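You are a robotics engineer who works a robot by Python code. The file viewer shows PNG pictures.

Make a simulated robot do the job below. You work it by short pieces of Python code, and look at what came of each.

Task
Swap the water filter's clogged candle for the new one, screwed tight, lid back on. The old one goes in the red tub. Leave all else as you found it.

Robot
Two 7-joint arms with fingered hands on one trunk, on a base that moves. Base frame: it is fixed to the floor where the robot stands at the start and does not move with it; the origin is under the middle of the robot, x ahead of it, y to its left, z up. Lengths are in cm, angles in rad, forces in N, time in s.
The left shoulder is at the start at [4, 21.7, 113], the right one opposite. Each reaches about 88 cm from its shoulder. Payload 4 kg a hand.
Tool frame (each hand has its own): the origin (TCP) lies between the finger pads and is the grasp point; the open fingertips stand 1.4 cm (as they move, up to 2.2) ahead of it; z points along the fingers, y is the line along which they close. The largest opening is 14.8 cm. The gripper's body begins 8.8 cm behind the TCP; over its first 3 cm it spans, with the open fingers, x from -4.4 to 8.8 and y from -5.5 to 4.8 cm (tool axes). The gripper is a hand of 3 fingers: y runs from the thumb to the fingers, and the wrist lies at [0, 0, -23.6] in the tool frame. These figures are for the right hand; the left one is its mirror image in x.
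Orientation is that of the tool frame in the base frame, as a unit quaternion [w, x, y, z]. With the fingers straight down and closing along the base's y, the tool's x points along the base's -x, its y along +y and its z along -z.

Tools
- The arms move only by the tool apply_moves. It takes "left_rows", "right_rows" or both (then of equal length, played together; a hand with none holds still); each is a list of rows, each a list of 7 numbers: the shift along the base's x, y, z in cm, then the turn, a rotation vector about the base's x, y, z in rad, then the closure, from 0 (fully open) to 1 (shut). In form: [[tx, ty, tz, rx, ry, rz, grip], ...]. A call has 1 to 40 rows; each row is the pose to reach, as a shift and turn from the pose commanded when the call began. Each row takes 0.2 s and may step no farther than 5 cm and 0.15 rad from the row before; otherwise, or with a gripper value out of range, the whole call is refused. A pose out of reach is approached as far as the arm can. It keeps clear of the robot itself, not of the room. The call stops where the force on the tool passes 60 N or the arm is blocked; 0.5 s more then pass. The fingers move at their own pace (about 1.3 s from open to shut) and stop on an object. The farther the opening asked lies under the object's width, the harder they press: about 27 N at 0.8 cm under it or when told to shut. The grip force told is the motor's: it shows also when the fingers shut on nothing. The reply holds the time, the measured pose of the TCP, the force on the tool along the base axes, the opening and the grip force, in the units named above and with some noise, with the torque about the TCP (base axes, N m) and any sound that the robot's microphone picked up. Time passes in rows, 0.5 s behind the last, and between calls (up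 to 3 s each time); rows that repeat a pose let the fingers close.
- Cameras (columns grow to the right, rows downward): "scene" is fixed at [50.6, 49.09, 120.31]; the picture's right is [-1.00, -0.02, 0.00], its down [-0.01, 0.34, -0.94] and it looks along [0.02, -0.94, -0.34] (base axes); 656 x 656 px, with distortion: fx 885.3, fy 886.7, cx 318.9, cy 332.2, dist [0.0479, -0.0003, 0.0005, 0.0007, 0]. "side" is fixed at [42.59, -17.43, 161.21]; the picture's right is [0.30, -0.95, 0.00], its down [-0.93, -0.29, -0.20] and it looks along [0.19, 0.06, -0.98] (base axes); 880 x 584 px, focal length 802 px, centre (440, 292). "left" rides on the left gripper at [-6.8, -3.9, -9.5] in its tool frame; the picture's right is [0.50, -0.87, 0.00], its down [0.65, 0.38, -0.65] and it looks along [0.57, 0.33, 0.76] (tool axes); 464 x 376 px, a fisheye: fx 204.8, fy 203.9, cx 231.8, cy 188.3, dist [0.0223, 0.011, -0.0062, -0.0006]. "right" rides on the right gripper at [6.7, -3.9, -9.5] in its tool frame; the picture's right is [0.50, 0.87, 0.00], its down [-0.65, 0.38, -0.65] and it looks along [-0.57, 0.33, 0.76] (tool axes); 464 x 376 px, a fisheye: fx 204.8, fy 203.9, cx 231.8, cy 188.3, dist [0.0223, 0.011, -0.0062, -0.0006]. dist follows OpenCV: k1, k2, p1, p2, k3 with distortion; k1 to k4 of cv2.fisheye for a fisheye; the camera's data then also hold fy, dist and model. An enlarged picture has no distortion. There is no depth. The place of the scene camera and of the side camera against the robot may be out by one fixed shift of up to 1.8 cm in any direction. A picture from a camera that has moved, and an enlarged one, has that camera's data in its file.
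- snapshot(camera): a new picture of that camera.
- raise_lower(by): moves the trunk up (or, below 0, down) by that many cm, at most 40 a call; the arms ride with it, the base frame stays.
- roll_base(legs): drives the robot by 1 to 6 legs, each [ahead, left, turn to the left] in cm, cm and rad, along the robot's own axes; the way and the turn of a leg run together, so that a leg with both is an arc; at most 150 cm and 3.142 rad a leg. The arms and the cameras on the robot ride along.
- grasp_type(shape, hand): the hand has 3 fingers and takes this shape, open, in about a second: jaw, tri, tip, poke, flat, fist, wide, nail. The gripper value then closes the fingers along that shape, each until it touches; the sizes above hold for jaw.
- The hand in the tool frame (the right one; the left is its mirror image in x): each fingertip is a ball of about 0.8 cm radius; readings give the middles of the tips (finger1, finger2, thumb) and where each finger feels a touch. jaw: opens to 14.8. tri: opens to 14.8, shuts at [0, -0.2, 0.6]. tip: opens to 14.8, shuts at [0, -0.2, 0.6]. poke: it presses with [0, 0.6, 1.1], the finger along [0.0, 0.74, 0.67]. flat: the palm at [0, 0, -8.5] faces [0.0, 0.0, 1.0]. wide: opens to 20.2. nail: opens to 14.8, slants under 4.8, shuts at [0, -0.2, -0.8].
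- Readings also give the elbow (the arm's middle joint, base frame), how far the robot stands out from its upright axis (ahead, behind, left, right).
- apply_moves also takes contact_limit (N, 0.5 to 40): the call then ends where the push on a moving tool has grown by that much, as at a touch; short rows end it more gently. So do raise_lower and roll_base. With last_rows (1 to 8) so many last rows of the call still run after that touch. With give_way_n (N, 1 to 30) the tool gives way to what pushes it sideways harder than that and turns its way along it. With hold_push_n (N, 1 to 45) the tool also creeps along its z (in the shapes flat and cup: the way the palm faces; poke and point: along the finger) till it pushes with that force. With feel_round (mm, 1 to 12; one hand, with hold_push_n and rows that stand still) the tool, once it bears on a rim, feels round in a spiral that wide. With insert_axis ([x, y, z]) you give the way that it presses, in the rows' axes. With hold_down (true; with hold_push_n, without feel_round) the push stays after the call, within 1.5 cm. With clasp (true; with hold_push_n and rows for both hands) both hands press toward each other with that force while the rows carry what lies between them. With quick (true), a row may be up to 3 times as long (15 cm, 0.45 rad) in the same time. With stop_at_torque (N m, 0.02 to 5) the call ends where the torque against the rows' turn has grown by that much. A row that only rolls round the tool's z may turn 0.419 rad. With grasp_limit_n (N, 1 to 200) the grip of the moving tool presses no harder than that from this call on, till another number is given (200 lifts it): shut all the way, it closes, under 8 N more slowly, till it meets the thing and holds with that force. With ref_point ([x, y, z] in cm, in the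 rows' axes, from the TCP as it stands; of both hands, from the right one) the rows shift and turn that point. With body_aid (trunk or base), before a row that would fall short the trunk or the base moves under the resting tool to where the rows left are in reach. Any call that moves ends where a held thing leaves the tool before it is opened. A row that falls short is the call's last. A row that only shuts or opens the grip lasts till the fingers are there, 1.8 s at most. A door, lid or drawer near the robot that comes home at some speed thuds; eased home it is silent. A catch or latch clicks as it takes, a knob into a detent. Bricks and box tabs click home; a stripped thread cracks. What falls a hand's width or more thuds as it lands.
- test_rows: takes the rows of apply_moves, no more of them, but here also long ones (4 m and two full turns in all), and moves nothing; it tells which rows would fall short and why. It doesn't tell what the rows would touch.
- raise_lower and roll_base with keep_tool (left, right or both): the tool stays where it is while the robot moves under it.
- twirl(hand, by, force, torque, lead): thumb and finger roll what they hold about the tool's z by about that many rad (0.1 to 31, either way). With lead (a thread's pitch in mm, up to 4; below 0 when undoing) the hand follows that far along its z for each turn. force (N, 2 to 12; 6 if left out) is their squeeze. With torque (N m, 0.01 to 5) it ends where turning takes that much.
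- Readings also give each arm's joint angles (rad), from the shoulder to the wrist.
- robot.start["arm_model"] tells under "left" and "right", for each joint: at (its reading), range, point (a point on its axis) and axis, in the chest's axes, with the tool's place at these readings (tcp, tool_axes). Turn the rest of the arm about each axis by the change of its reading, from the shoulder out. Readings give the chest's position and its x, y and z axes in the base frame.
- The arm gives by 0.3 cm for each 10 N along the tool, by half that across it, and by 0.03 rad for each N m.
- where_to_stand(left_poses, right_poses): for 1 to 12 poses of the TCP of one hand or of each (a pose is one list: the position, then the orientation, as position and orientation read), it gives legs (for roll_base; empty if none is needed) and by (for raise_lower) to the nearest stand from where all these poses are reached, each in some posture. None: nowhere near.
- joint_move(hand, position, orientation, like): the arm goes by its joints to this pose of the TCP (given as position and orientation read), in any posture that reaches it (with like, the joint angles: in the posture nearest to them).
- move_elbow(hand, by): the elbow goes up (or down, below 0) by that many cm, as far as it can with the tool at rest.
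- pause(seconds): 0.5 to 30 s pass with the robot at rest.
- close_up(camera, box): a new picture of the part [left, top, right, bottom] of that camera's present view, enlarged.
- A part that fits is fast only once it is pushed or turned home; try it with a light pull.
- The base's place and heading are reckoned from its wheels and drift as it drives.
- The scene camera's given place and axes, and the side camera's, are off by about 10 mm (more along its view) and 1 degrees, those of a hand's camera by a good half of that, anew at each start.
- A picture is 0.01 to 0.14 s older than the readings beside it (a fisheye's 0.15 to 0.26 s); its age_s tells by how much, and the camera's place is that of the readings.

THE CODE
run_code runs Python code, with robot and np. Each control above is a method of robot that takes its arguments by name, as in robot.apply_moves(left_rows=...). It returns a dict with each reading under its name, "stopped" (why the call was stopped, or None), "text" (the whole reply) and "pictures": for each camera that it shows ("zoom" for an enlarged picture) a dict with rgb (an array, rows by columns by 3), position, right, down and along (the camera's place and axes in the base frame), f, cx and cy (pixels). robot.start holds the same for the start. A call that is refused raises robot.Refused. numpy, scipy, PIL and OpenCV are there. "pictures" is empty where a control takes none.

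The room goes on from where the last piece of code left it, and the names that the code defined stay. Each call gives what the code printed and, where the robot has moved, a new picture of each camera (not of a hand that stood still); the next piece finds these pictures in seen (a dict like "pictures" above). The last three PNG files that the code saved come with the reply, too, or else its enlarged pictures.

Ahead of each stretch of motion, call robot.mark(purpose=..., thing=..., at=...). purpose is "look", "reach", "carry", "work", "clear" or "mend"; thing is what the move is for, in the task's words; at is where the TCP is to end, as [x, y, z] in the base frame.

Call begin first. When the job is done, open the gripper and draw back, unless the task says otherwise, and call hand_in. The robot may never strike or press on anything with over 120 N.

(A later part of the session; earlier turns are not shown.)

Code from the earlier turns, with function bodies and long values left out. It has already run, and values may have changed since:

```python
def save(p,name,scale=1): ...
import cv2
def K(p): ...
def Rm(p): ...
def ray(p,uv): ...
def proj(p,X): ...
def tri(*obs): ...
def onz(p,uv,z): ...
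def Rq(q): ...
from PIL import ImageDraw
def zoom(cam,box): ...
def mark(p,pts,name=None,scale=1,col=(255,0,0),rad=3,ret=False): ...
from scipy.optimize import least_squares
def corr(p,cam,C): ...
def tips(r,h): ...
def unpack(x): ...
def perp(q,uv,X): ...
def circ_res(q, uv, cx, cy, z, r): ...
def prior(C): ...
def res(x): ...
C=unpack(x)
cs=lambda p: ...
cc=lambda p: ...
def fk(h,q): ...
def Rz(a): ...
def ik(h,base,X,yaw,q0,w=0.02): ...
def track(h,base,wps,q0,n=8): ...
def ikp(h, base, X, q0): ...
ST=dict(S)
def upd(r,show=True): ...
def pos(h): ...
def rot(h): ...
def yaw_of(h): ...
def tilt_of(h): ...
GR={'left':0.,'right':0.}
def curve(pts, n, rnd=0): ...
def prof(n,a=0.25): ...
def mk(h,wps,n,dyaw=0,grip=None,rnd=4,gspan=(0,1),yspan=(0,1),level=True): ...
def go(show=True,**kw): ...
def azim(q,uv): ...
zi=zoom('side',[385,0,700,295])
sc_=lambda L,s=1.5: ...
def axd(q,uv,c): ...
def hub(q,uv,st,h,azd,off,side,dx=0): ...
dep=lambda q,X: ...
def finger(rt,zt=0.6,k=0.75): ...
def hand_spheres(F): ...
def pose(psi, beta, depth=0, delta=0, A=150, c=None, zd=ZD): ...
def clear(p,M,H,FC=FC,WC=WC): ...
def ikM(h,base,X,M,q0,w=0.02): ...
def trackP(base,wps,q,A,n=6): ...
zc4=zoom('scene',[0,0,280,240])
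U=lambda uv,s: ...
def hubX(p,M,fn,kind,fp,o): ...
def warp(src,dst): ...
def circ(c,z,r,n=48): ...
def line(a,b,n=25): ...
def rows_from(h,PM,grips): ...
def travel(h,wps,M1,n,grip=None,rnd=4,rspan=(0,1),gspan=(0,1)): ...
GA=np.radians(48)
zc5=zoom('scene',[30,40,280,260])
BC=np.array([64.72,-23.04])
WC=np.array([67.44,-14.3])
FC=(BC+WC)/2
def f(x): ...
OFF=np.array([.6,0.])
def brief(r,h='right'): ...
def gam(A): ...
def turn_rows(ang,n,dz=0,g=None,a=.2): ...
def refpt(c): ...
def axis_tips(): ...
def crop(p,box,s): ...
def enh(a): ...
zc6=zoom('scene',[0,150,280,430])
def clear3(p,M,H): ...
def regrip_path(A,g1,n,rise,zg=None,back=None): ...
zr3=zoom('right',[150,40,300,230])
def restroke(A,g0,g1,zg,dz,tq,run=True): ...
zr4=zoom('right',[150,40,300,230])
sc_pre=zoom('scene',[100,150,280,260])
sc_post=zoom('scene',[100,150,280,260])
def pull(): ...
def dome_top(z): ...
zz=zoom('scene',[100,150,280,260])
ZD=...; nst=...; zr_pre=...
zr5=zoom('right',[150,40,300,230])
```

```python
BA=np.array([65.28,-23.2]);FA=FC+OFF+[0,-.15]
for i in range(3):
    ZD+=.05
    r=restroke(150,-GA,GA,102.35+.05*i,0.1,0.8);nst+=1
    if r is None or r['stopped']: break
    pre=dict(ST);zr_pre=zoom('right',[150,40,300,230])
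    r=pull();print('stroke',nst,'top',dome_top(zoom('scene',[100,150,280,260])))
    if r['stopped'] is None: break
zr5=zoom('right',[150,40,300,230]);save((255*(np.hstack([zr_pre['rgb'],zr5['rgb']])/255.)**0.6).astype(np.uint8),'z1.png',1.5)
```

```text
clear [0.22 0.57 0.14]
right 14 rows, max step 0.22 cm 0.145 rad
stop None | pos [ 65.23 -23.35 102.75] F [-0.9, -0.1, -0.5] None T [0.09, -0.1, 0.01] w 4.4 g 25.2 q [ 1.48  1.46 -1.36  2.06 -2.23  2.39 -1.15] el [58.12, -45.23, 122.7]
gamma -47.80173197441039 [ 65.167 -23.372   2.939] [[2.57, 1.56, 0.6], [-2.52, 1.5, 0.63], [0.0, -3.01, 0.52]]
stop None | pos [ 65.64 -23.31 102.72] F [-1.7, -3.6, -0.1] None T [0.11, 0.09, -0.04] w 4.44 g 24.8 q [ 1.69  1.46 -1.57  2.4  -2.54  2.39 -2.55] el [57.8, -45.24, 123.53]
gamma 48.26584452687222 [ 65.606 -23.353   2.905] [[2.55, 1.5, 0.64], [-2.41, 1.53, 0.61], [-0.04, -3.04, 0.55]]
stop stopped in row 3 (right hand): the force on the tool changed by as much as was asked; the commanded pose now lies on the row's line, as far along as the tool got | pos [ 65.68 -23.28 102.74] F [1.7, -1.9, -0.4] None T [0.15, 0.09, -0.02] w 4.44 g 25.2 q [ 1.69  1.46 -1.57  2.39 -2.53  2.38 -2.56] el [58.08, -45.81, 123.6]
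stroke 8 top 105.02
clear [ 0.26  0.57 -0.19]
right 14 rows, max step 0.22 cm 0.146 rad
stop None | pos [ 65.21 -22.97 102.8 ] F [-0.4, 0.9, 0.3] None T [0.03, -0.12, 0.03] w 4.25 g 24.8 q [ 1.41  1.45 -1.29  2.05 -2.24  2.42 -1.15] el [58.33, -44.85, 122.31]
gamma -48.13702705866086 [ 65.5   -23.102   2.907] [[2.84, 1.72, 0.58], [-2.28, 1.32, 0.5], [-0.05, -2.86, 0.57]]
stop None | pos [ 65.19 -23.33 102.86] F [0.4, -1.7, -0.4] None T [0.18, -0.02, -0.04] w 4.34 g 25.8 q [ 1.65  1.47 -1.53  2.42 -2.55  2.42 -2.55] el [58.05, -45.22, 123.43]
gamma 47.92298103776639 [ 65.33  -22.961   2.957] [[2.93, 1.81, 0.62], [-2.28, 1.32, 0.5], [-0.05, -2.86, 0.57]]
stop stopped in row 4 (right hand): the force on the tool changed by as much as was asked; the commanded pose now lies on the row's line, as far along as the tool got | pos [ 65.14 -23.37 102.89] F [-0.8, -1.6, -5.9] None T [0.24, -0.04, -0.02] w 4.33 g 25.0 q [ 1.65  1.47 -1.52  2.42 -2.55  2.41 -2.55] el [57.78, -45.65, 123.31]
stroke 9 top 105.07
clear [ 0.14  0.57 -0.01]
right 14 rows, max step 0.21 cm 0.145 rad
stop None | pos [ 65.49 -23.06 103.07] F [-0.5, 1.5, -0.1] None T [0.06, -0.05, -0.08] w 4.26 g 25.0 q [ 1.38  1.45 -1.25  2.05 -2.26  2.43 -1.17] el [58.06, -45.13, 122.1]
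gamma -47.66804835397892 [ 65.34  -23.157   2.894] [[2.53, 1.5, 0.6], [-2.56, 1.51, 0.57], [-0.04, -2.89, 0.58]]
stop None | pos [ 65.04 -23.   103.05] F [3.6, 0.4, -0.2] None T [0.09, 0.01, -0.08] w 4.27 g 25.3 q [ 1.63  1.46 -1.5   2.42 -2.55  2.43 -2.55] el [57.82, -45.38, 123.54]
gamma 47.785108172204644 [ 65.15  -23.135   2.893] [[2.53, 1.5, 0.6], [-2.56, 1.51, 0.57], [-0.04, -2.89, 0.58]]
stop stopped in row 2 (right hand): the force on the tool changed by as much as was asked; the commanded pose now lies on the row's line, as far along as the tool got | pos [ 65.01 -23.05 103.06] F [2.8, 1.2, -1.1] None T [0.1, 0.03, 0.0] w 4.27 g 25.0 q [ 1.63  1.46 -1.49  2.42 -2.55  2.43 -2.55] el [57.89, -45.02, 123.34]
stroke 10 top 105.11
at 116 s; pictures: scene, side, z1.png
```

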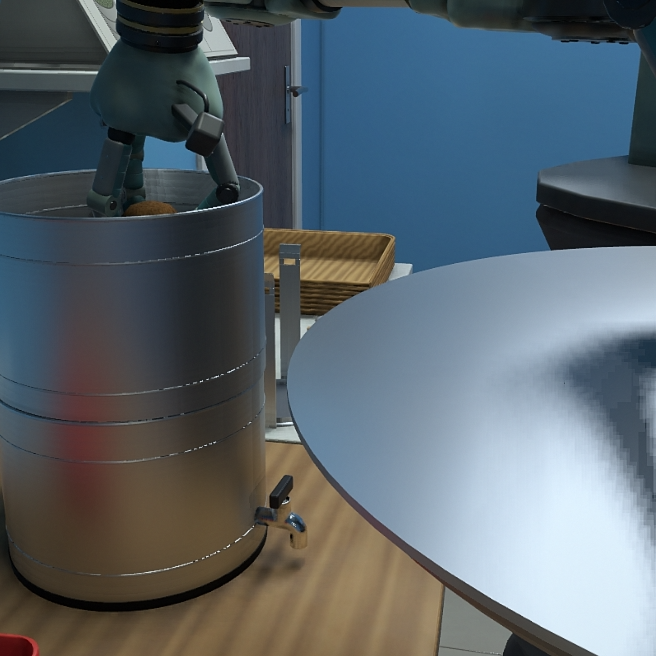

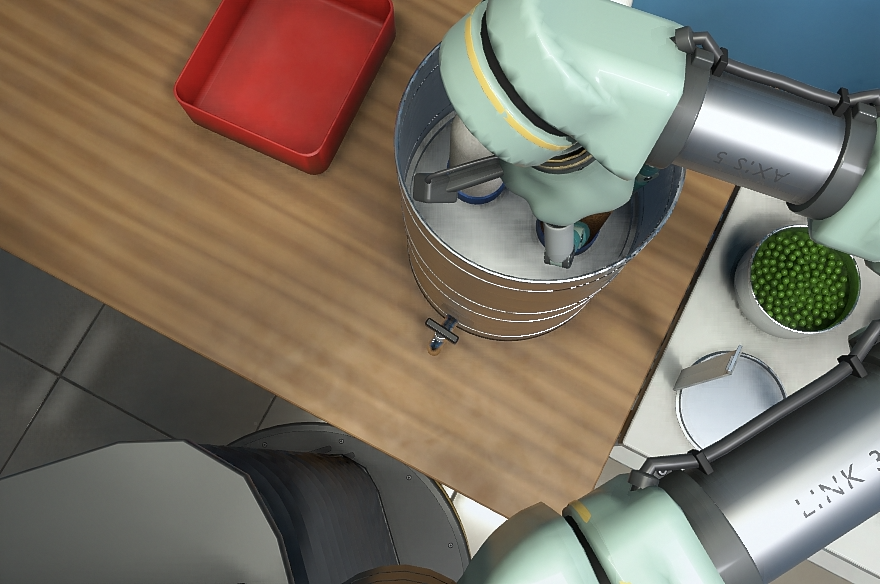

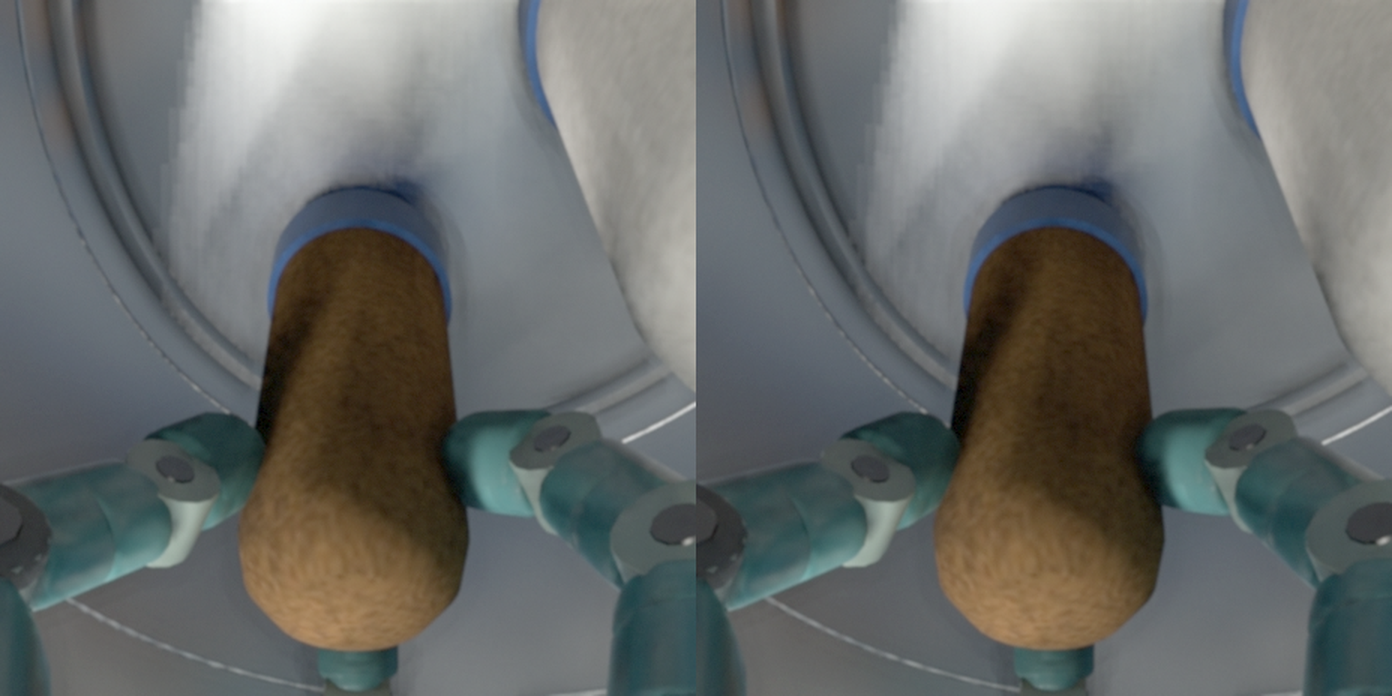

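```python
BA=np.array([65.28,-23.17])
INW=(FC-BC)/np.linalg.norm(FC-BC)
def cycle_rows(sign,amp,dz0,dz1,gclose=.85,rise=.9):
    # open, swing back by amp, shut, turn by amp (sign +1: anticlockwise from above)
    rows=[[0,0,0,0,0,0,.605]];u=prof(13,.13)
    for s in u:
        b=np.sin(np.pi*s);rows.append([float(.12*b*INW[0]),float(.12*b*INW[1]),float(dz0*s+rise*b),0,0,float(-sign*amp*s),.605])
    rows.append(rows[-1][:6]+[gclose])
    for s in u: rows.append([0,0,float(dz0+(dz1-dz0)*s**3),0,0,float(-sign*amp*(1-s)),gclose])
    return rows
first=True
for i in range(4):
    dz0=-0.05 if first else -0.3;first=False
    rows=cycle_rows(1,2*GA,dz0,dz0+0.35);rows+=[rows[-1]]*2
    ZD+=.05
    r=go(right_rows=rows,ref_point=refpt(BA),show=False);nst+=1;brief(r)
    top=dome_top(zoom('scene',[100,150,280,260]));print('stroke',nst,'top',top,'gamma',np.degrees(gam(150)),axis_tips())
    if r['stopped'] or r['right_mean force'][2]>-3.0: break
zr5=zoom('right',[150,40,300,230]);save((255*(zr5['rgb']/255.)**0.6).astype(np.uint8),'z1.png',1.5)
```

```text
stop None | pos [ 64.97 -23.05 103.09] F [-0.2, 1.5, -6.0] [0.33, 1.09, -6.23] T [0.04, -0.01, -0.05] w 4.24 g 25.3 q [ 1.62  1.46 -1.5   2.42 -2.55  2.42 -2.54] el [58.16, -45.04, 123.53]
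stroke 11 top 105.2 gamma 47.96830813497269 [ 65.205 -23.319   2.884]
stop None | pos [ 64.96 -23.09 103.14] F [0.5, -0.4, -4.6] [-0.07, -0.44, -4.58] T [0.07, -0.02, -0.02] w 4.37 g 24.6 q [ 1.68  1.45 -1.55  2.42 -2.54  2.42 -2.54] el [58.06, -45.05, 123.74]
stroke 12 top 105.25 gamma 47.94795634566551 [ 65.243 -23.279   2.93 ]
stop None | pos [ 65.19 -22.91 103.3 ] F [0.1, -1.6, -2.1] [-0.13, -1.52, -2.5] T [0.09, -0.03, -0.01] w 4.26 g 24.8 q [ 1.65  1.46 -1.52  2.42 -2.55  2.43 -2.54] el [58.06, -45.05, 123.74]
stroke 13 top 105.36 gamma 47.76028063466642 [ 65.704 -22.886   2.967]
at 141 s; pictures: scene, side, z1.png
```

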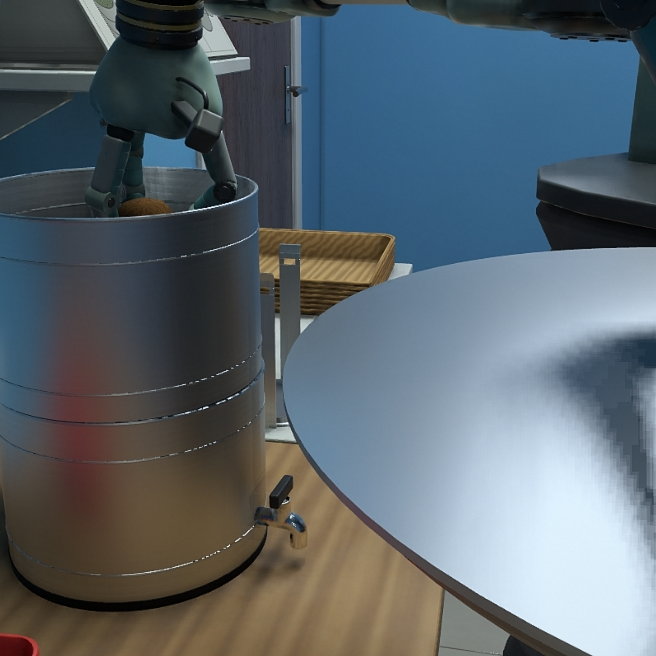

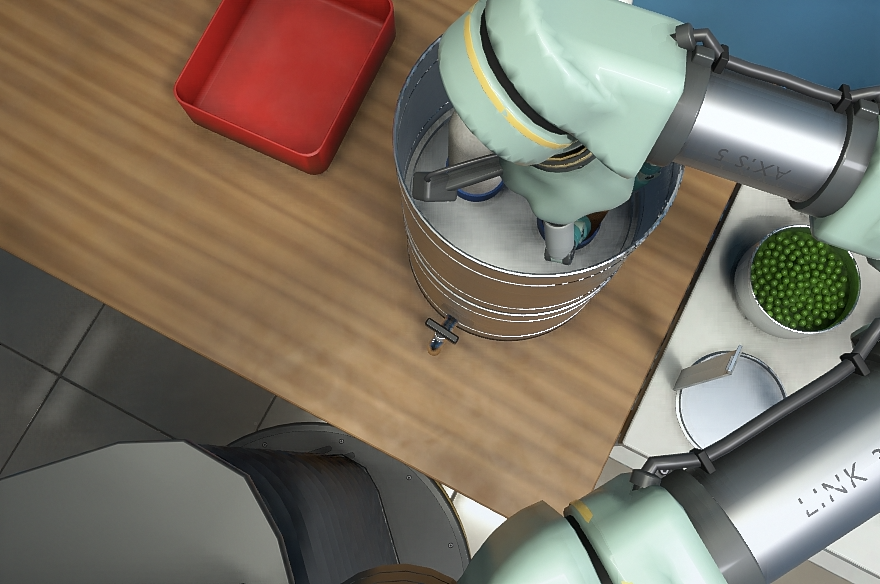

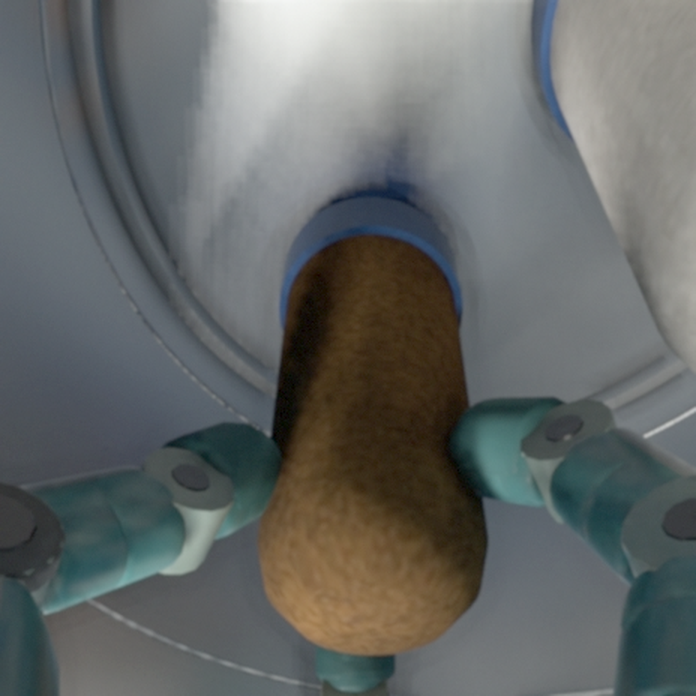

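```python
pre=dict(ST);zr_pre=zr5;g=GR['right'];zs_pre=zoom('side',[385,0,700,295])
robot.mark(purpose='carry',thing='the clogged candle',at=[65.2,-22.9,105.8])
r=go(right_rows=[[0,0,z,0,0,0,g] for z in(.25,.55,1.0,1.5,2.0,2.5)],contact_limit=3.5,show=False);brief(r)
zr6=zoom('right',[150,40,300,230]);save((255*(np.hstack([zr_pre['rgb'],zr6['rgb']])/255.)**0.6).astype(np.uint8),'z1.png',1.5)
print(dome_top(zoom('scene',[100,150,280,260])) if r['stopped'] else '')
```

```text
stop stopped in row 3 (right hand): the force on the tool changed by as much as was asked; the commanded pose now lies on the row's line, as far along as the tool got | pos [ 65.04 -23.18 103.15] F [0.1, -2.5, -7.0] None T [0.2, -0.05, -0.02] w 4.22 g 24.9 q [ 1.65  1.46 -1.51  2.42 -2.55  2.42 -2.54] el [58.12, -45.44, 123.62]
105.31
at 142 s; pictures: scene, side, z1.png
```

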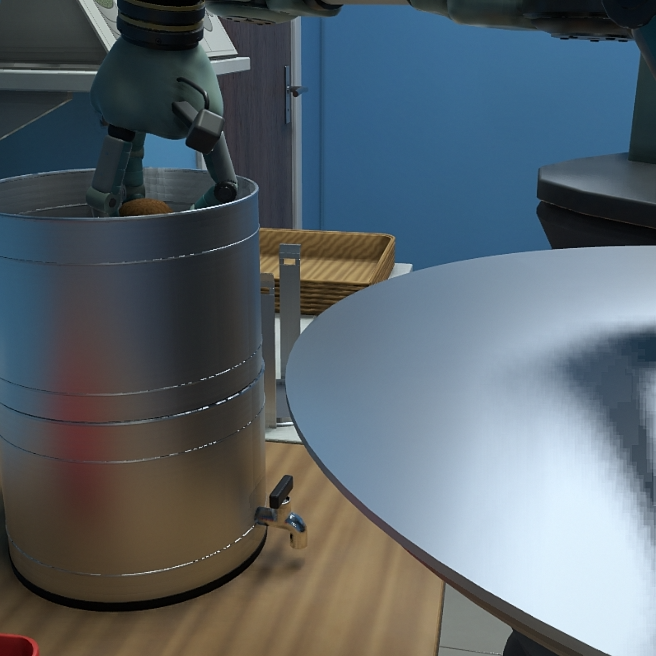

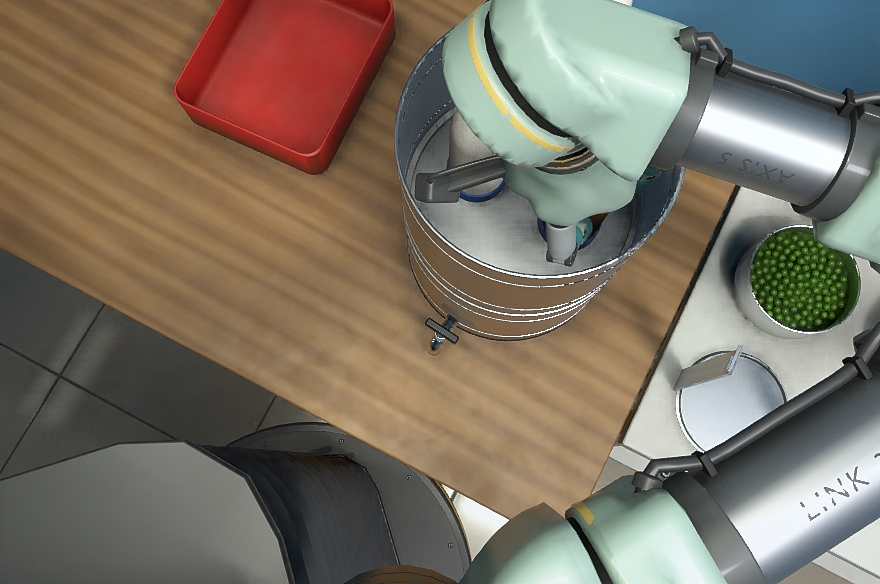

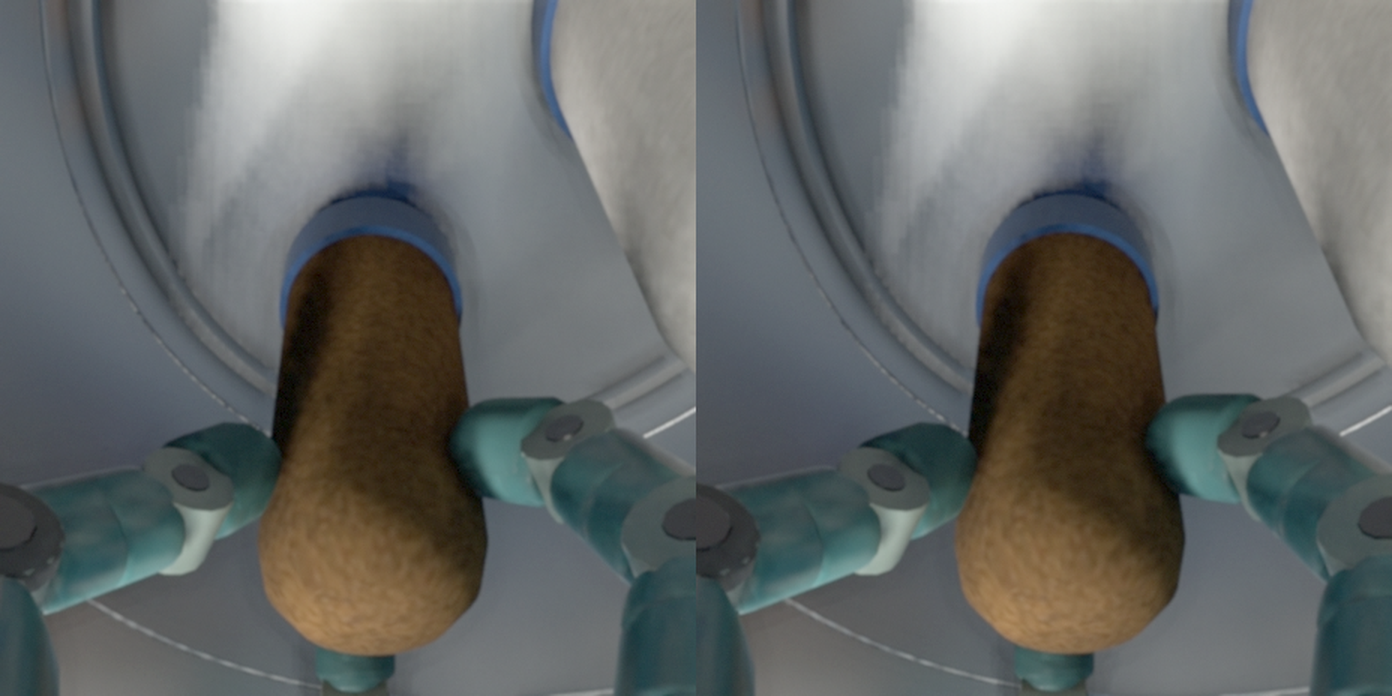

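```python
zc7=zoom('scene',[0,150,280,430])
save(np.hstack([zc6['rgb'],zc7['rgb']]),'z2.png')
def rim_fit(z):
    # bright rim points of the side picture -> circle at rim height
    q=cs(z);a=z['rgb'].astype(float).mean(2);pts=[]
    for t in np.radians(np.arange(100,260,6)):
        rr=np.linspace(9.6,11.1,61);X=np.stack([FC[0]+rr*np.cos(t),FC[1]+rr*np.sin(t),106.6+0*rr],1);uv=proj(q,X)
        v=cv2.remap(a.astype(np.float32),uv[None,:,0].astype(np.float32),uv[None,:,1].astype(np.float32),cv2.INTER_LINEAR)[0];i=np.argmax(v)
        if v[i]>200: pts.append(X[i,:2])
    pts=np.array(pts);s=least_squares(lambda c:np.linalg.norm(pts-c,axis=1)-10.33,FC,loss='soft_l1',f_scale=.05);return s.x,len(pts)
zs7=zoom('side',[385,0,700,295]);print(rim_fit(zi),rim_fit(zs_pre),rim_fit(zs7))
z8=zoom('scene',[190,320,290,440]);save(z8,'z1.png')
```

```text
(array([ 66.025, -18.772]), 15) (array([ 66.251, -18.464]), 14) (array([ 66.195, -18.651]), 14)
at 142 s; pictures: z2.png, z1.png
```

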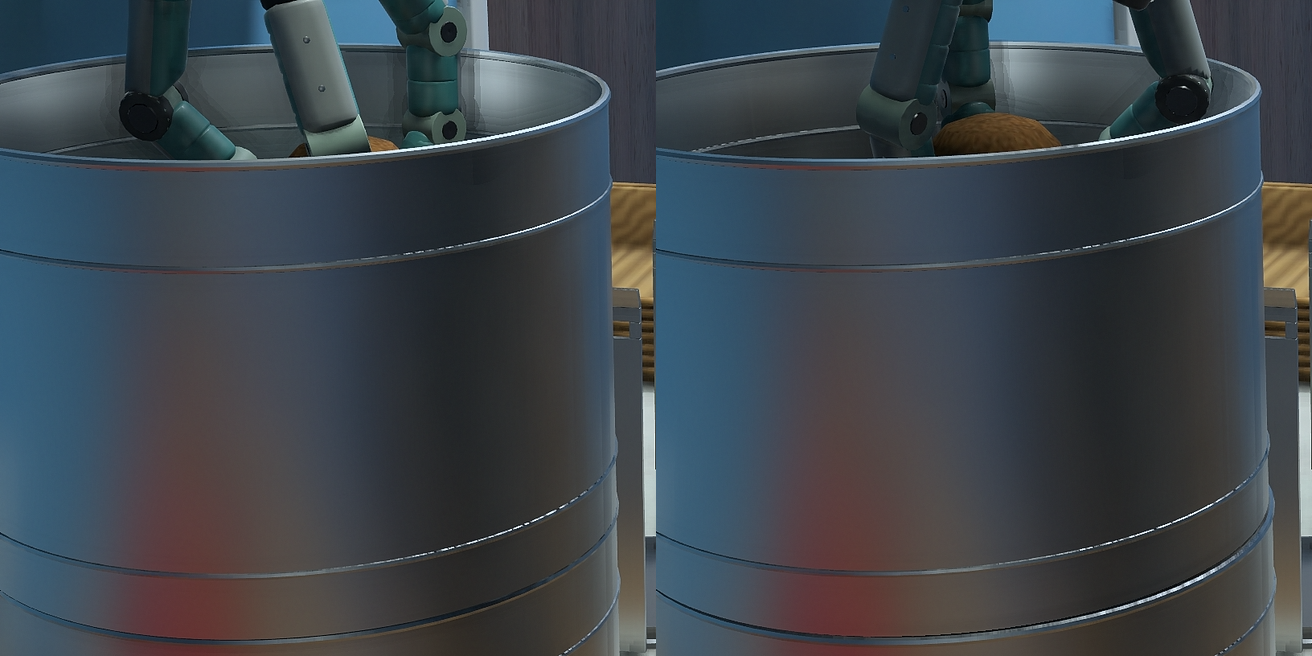

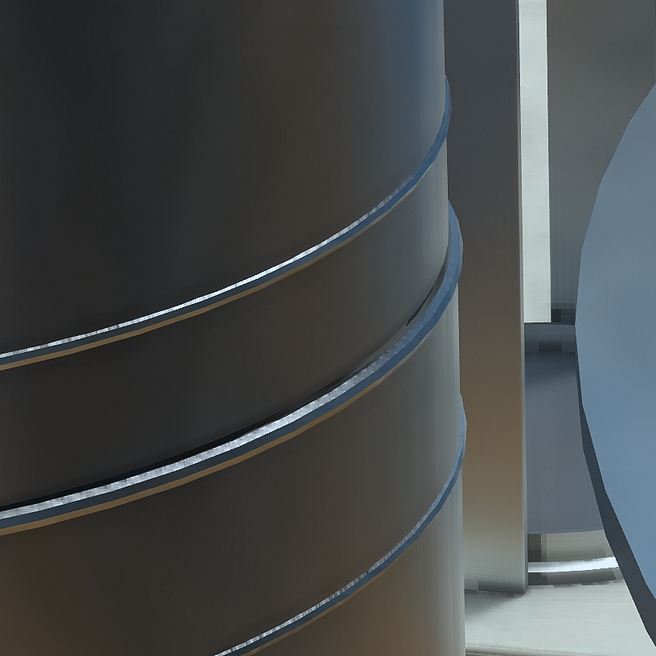

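```python
REF=[.17,-.07,0.]
for i in range(4):
    dz0=-0.3
    rows=cycle_rows(1,2*GA,dz0,dz0+0.38);rows+=[rows[-1]]*2
    ZD+=.05
    r=go(right_rows=rows,ref_point=REF,show=False);nst+=1;brief(r)
    top=dome_top(zoom('scene',[100,150,280,260]));print('stroke',nst,'top',top,'gamma',np.degrees(gam(150)),axis_tips())
    if r['stopped'] or r['right_mean force'][2]>-2.8: break
zr5=zoom('right',[150,40,300,230]);save((255*(zr5['rgb']/255.)**0.6).astype(np.uint8),'z1.png',1.5)
```

```text
stop None | pos [ 65.04 -23.15 103.23] F [1.8, -4.7, -0.9] [1.18, -4.19, -1.61] T [0.16, 0.0, -0.05] w 4.34 g 25.3 q [ 1.7   1.46 -1.57  2.42 -2.54  2.42 -2.54] el [58.21, -45.41, 123.66]
stroke 14 top 105.3 gamma 47.79715577998712 [ 65.224 -22.917   2.917]
at 152 s; pictures: scene, side, z1.png
```

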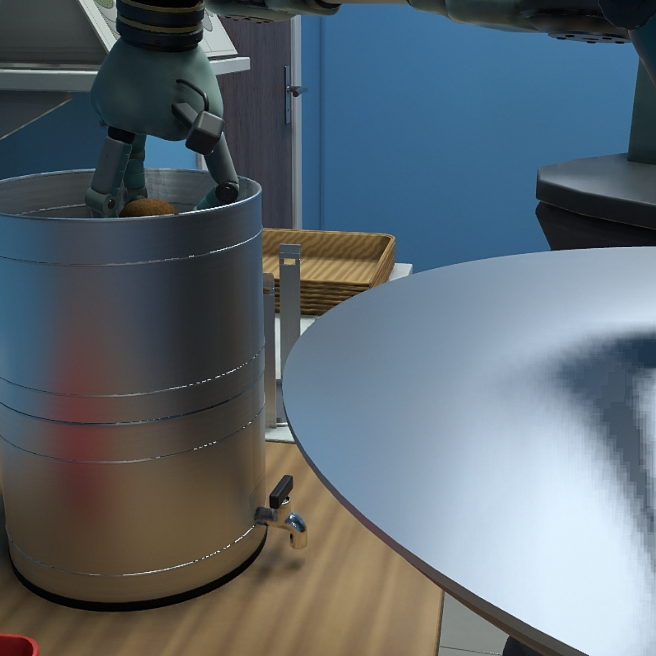

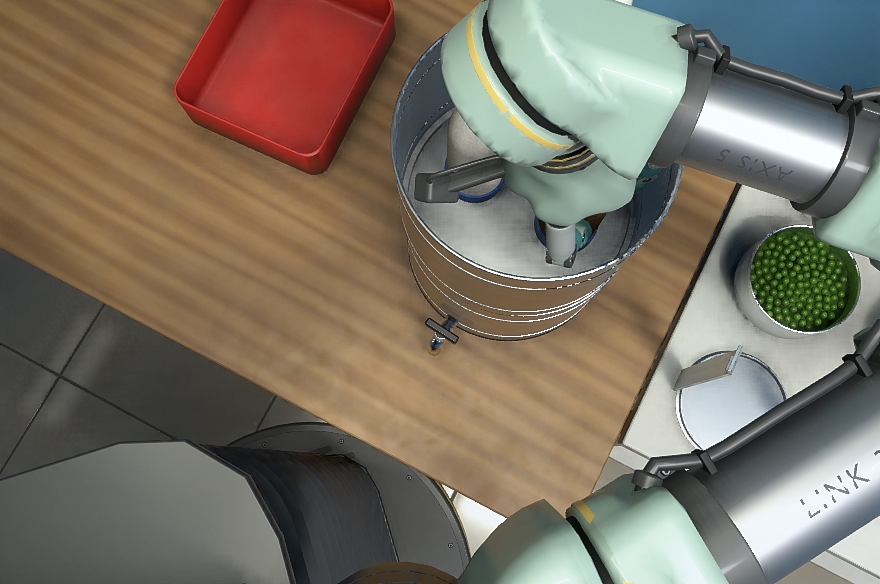

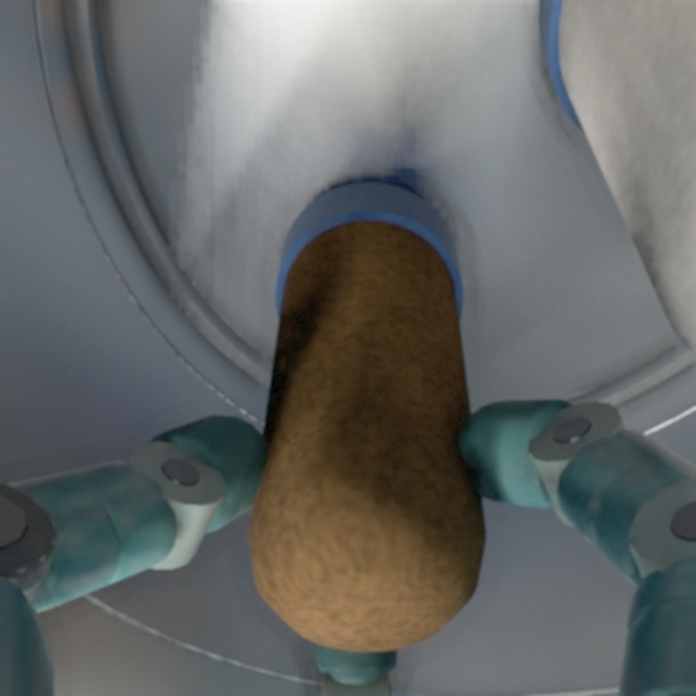

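```python
def appz(q,uv,y):
    o,d=ray(q,uv);return (o+d*(y-o[1])/d[1])[2]
def rel_height(z):
    q=cc(z);a=z['rgb'].astype(float);k=z['f']/72.;far=[];near=[]
    for x in np.linspace(63.6,64.6,8):
        yf=FC[1]-np.sqrt(10.35**2-(x-.0-FC[0])**2);u,v=proj(q,[[x-.3,yf,106.7]])[0];v0=int(v-.7*k)
        col=a[v0:int(v+.7*k),int(u)];bl=col[:,2]-col[:,0];gr=-np.diff(cv2.GaussianBlur(bl[:,None],(1,3),0)[:,0]);i=np.argmax(gr)
        far.append(appz(q,(u,v0+i+.5),yf))
    for x in np.linspace(61.2,62.5,8):
        yn=FC[1]+np.sqrt(10.35**2-(x-FC[0])**2);u,v=proj(q,[[x,yn,106.7]])[0];v0=int(v-.6*k)
        col=a[v0:int(v+.6*k),int(u)];i=np.argmax(np.diff(col[:,2]));near.append(appz(q,(u,v0+i+.5),yn))
    f_,n_=np.median(far),np.median(near);t=dome_top(z);return np.round([t,f_,n_,t-.72*f_-.28*n_],2)
zn_=zoom('scene',[100,150,280,260])
for nm,z in (('0',zc4),('3',sc_pre),('4',zz),('13',zc7),('14',zn_)): print(nm,rel_height(z))
```

```text
0 [104.64 106.71 106.83  -2.1 ]
3 [104.79 106.71 106.84  -1.96]
4 [104.86 106.71 106.85  -1.89]
13 [105.31 106.78 106.84  -1.49]
14 [105.3  106.75 106.78  -1.46]
at 152 s; pictures: 155_zoom.png
```

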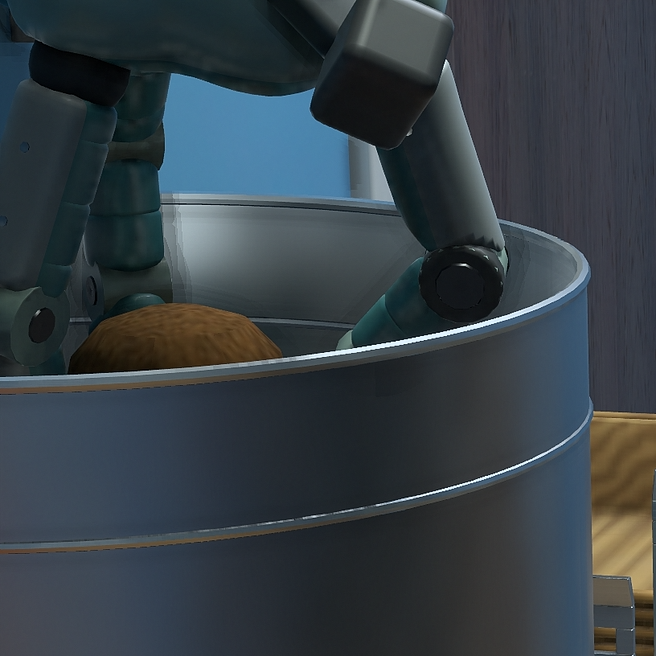

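```python
last=-1.46;dz0=-0.36
for i in range(4):
    rows=cycle_rows(1,2*GA,dz0,dz0+0.5);rows+=[rows[-1]]*2;dz0=-0.46
    ZD+=.05
    r=go(right_rows=rows,ref_point=REF,show=False);nst+=1;brief(r)
    h=rel_height(zoom('scene',[100,150,280,260]));print('stroke',nst,'height',h,'gamma',np.degrees(gam(150)),axis_tips())
    if r['stopped'] or h[3]-last>0.14: break
    last=h[3]
zr5=zoom('right',[150,40,300,230]);save((255*(zr5['rgb']/255.)**0.6).astype(np.uint8),'z1.png',1.5)
```

```text
stop None | pos [ 65.12 -23.11 103.29] F [0.7, 1.5, -10.5] [1.33, 1.77, -9.96] T [0.09, 0.07, -0.05] w 4.38 g 24.7 q [ 1.66  1.46 -1.52  2.42 -2.55  2.43 -2.54] el [57.96, -45.36, 123.38]
stroke 15 height [105.49 106.93 106.8   -1.4 ] gamma 47.78088424537192 [ 65.204 -23.106   2.867]
stop None | pos [ 65.04 -22.91 103.64] F [-1.8, 2.9, 0.9] [-1.38, 2.08, 0.0] T [0.29, 0.17, 0.03] w 4.31 g 25.1 q [ 1.64  1.45 -1.5   2.42 -2.55  2.44 -2.55] el [58.02, -45.1, 124.06]
stroke 16 height [105.76 106.71 106.82  -0.98] gamma 47.79715577998712 [ 65.338 -23.135   2.916]
at 169 s; pictures: scene, right, side, z1.png
```

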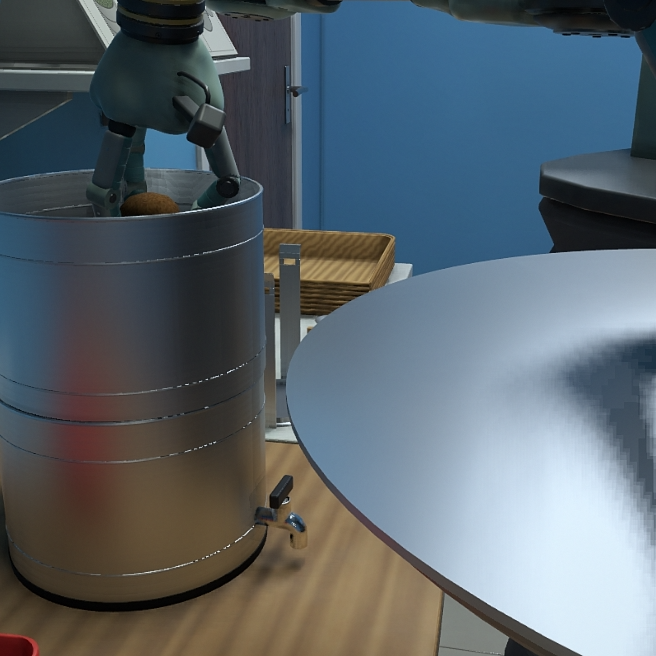

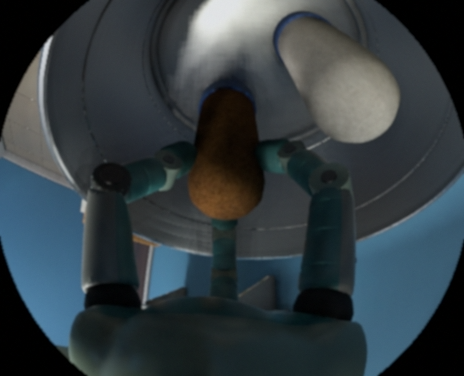

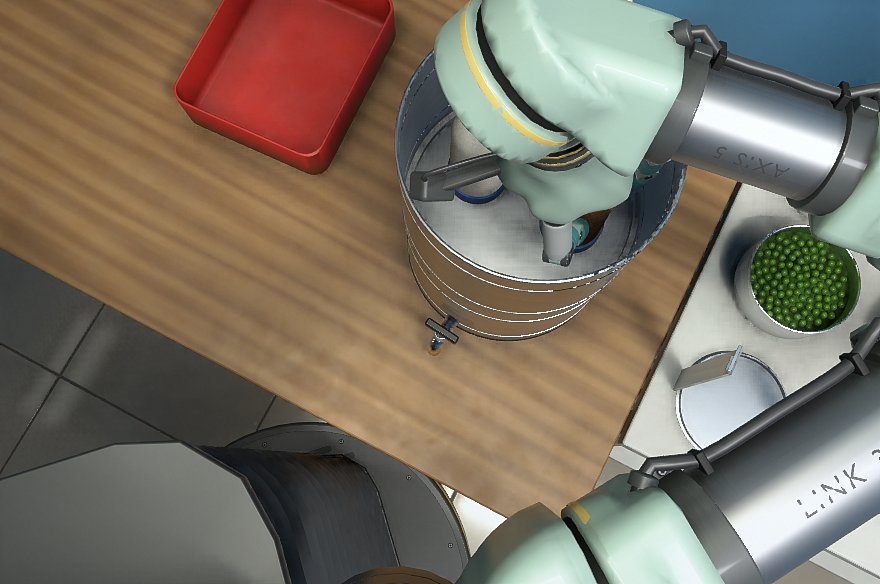

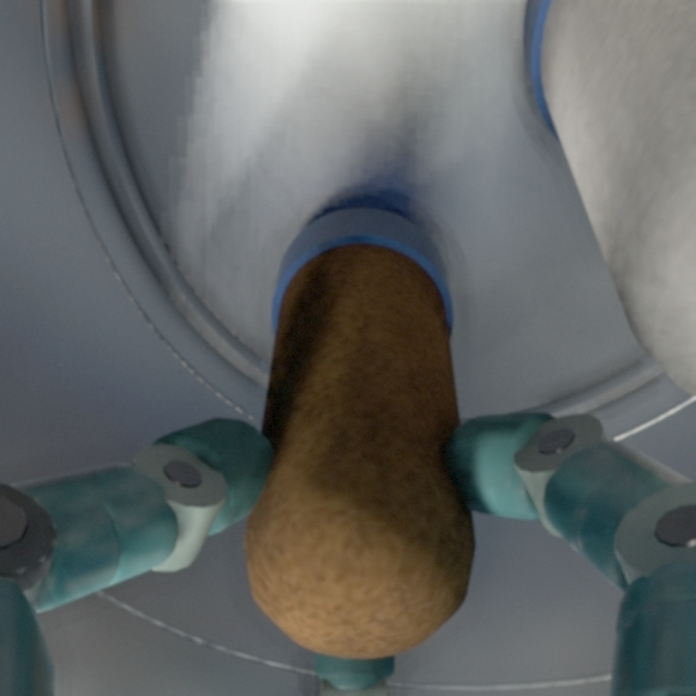

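```python
Sfree=dict(ST);zr_free=zr5;g=GR['right']
robot.mark(purpose='carry',thing='the clogged candle',at=[65.0,-22.9,107.1])
r=go(right_rows=[[0,0,z,0,0,0,g] for z in(.3,.7,1.2,1.7,2.2,2.7,3.2,3.5)],contact_limit=6,show=False);brief(r)
zr6=zoom('right',[150,40,300,230]);save((255*(np.hstack([zr_free['rgb'],zr6['rgb']])/255.)**0.6).astype(np.uint8),'z1.png',1.5)
```

```text
stop None | pos [ 65.11 -23.05 107.17] F [-0.8, 1.1, -3.3] None T [0.03, 0.0, 0.01] w 4.29 g 25.3 q [ 1.87  1.44 -1.61  2.39 -2.55  2.58 -2.67] el [58.39, -44.77, 125.16]
at 171 s; pictures: scene, right, side, z1.png
```

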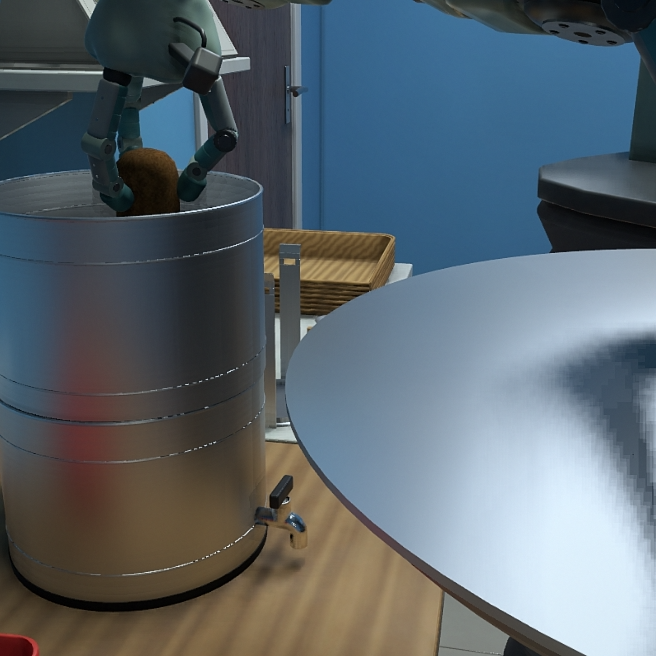

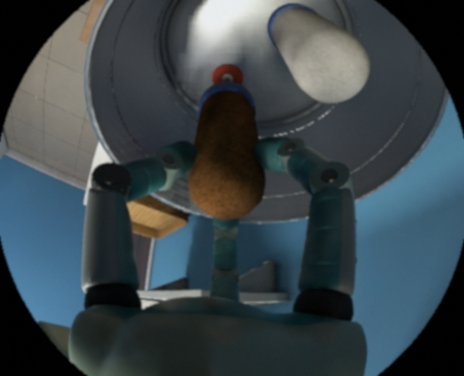

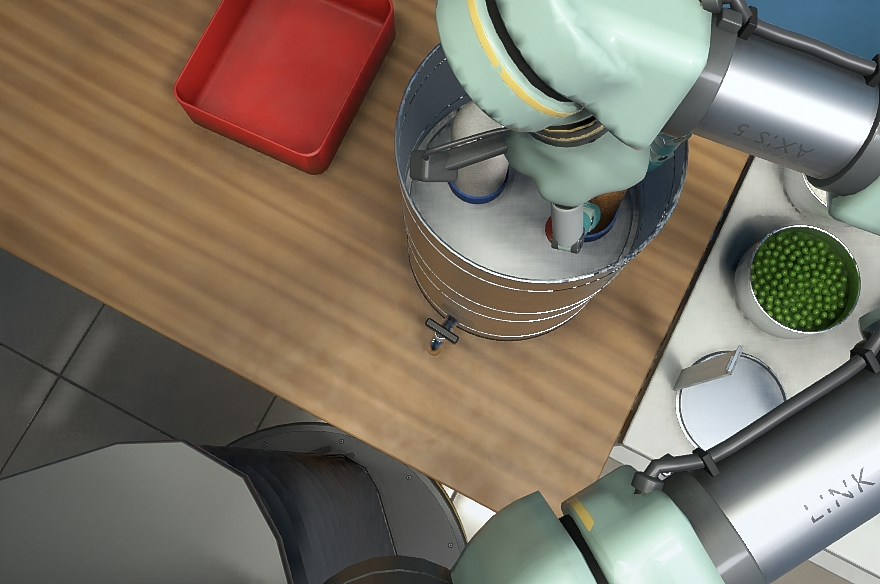

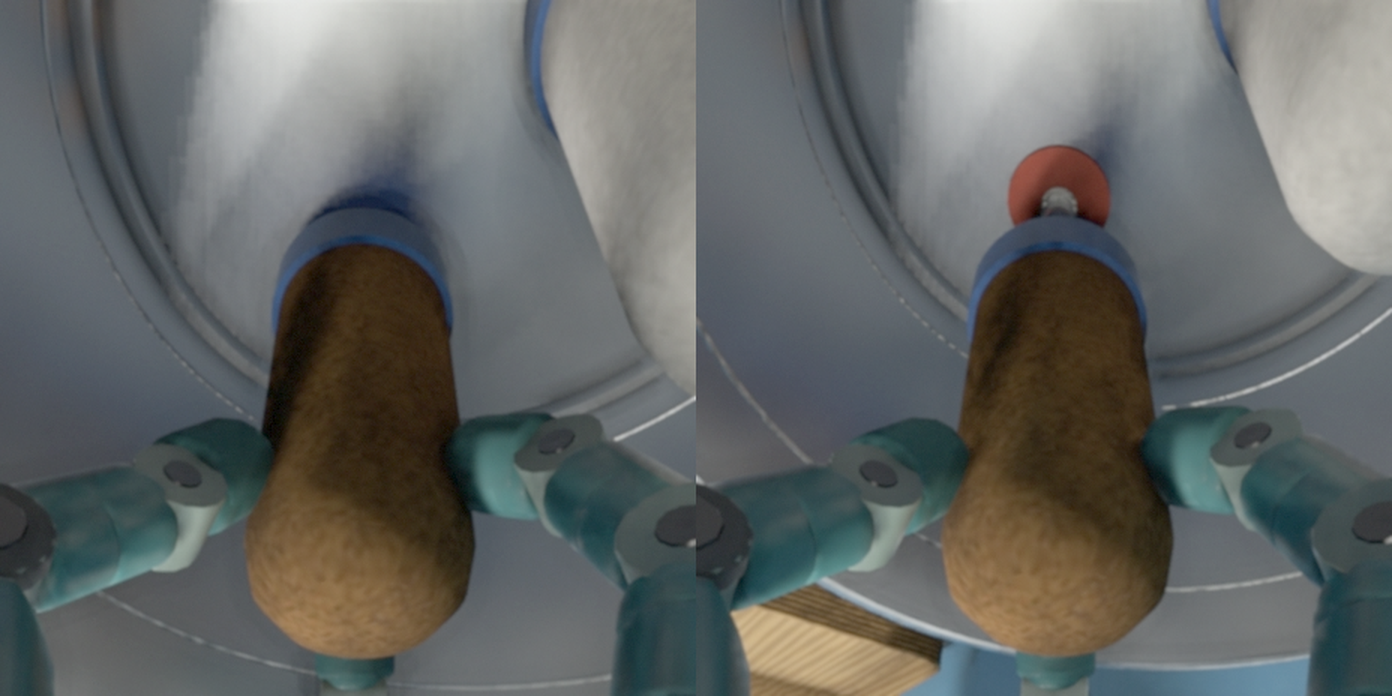

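```python
S6=dict(ST);P6=dict(seen)
zw6=zoom('right',[200,55,256,115]);save((255*(zw6['rgb']/255.)**0.7).astype(np.uint8),'z2.png',2)
RC,RF,HF,HD=2.47,2.68,1.37,9.47
def basis(a):
    e1=np.cross(a,[0,1.,0]);e1/=np.linalg.norm(e1);return e1,np.cross(a,e1)
def contour(q,D,a):
    # D dome centre, a unit axis (up); returns 3D points and a point just outside for each, with labels
    o=q['position'];F=D-a*HD;v=o-F;v-=a*(v@a);dist=np.linalg.norm(v);v/=dist;w=np.cross(a,v);out=[]
    for t in np.radians(np.arange(-60,61,10)):
        e=v*np.cos(t)+w*np.sin(t);out.append((F+RF*e,F+RF*e+.1*e-.1*a,'bot'));out.append((F+a*HF+RC*e,F+a*HF+RC*e-.1*e+.1*a,'top'))
    c=RC/dist
    for sg in(-1,1):
        e=v*c+sg*w*np.sqrt(1-c*c)
        for h in np.arange(2.2,6.1,.6): out.append((F+a*h+RC*e,F+a*h+(RC+.1)*e,'side'))
    u=o-D;L=np.linalg.norm(u);u/=L;e1=a-u*(a@u);e1/=np.linalg.norm(e1);e2=np.cross(u,e1);c=RC/L
    for t in np.radians(np.arange(-80,81,10)):
        e=u*c+np.sqrt(1-c*c)*(e1*np.cos(t)+e2*np.sin(t));out.append((D+RC*e,D+(RC+.1)*e,'dome'))
    return out
def fit_candle(z,q,D0,a0,name=None,white=False,rng=(14,7,4)):
    im=cv2.GaussianBlur(z['rgb'].astype(np.float32),(0,0),1.0)+6;br=np.log(im[...,2]/im[...,0])
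    x=np.r_[D0,a0[0]/a0[2],a0[1]/a0[2]];ax=lambda x:np.array([x[3],x[4],1])/np.linalg.norm([x[3],x[4],1])
    for Rg in rng:
        Cn=contour(q,x[:3],ax(x));U0=proj(q,[c[0] for c in Cn]);U1=proj(q,[c[1] for c in Cn]);obs=[]
        for i,(u0,u1,c) in enumerate(zip(U0,U1,Cn)):
            j=[k for k in range(len(Cn)) if Cn[k][2]==c[2] and k!=i];k=j[np.argmin([np.linalg.norm(Cn[k][0]-c[0]) for k in j])]
            tg=U0[k]-u0;tg/=np.linalg.norm(tg);n=np.array([-tg[1],tg[0]]);n*=np.sign(n@(u1-u0))
            s=np.arange(-Rg,Rg+.01,.25);pt=(u0+s[:,None]*n).astype(np.float32)
            samp=lambda I:cv2.remap(I,pt[None,:,0],pt[None,:,1],cv2.INTER_LINEAR)[0]
            if c[2] in('bot','top'): gr=-np.gradient(samp(br))
            elif white: gr=np.linalg.norm(np.gradient(samp(np.log(im)),axis=0),axis=1)
            else: gr=np.gradient(samp(br))
            m=np.argmax(gr)
            if 0<m<len(s)-1 and gr[m]>0.002: obs.append((i,pt[m],n))
        def f(x):
            Cn=contour(q,x[:3],ax(x));Uu=proj(q,[c[0] for c in Cn]);return np.array([(Uu[i]-p)@n for i,p,n in obs])
        s_=least_squares(f,x,loss='soft_l1',f_scale=.8);x=s_.x
    if name:
        zz_=dict(z,rgb=(255*(z['rgb']/255.)**0.6).astype(np.uint8));im_=mark(zz_,proj(q,[c[0] for c in contour(q,x[:3],ax(x))]),None,2,rad=2)
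        d=ImageDraw.Draw(im_)
        for i,p,n in obs: d.ellipse([p[0]*2-1,p[1]*2-1,p[0]*2+2,p[1]*2+2],fill=(255,255,0))
        im_.save(name)
    return x[:3],ax(x),round(float(np.median(np.abs(s_.fun))),2),len(obs)
def in_tool(z,st,D0,a0,name=None,white=False,rng=(14,7,4)):
    q=corr(z,'right',C);D,a,e,n=fit_candle(z,q,np.array(D0,float),np.array(a0,float),name,white,rng)
    print('dome',D,'tilt deg',np.degrees(a[:2]),'foot',D-a*HD,'err',e,n);return D,a
for nm,z in(('3',zr3),('4',zr4),('10',zr_pre),('free',zr_free)):
    print(nm,end=' ');in_tool(z,None,[65.25,-23.1,102.6 if nm!='free' else 103.3],[0,0,1],'z3.png' if nm=='3' else None)
D6,a6=in_tool(zr6,S6,[65.25,-23.1,106.8],[-.05,.08,1],'z1.png')
```

```text
3 dome [ 65.23  -23.758 102.194] tilt deg [ 1.145 -1.948] foot [ 65.041 -23.436  92.731] err 0.69 56
4 dome [ 65.33  -24.024 102.27 ] tilt deg [ 1.191 -2.546] foot [ 65.133 -23.604  92.812] err 0.71 57
10 dome [ 65.729 -23.853 102.905] tilt deg [ 1.485 -2.663] foot [ 65.484 -23.413  93.448] err 0.68 52
free dome [ 65.244 -23.646 103.34 ] tilt deg [0.199 0.015] foot [ 65.211 -23.648  93.87 ] err 0.63 52
dome [ 65.23  -23.616 106.948] tilt deg [-0.902  3.042] foot [ 65.379 -24.119  97.493] err 0.45 55
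at 171 s; pictures: z2.png, z3.png, z1.png
```

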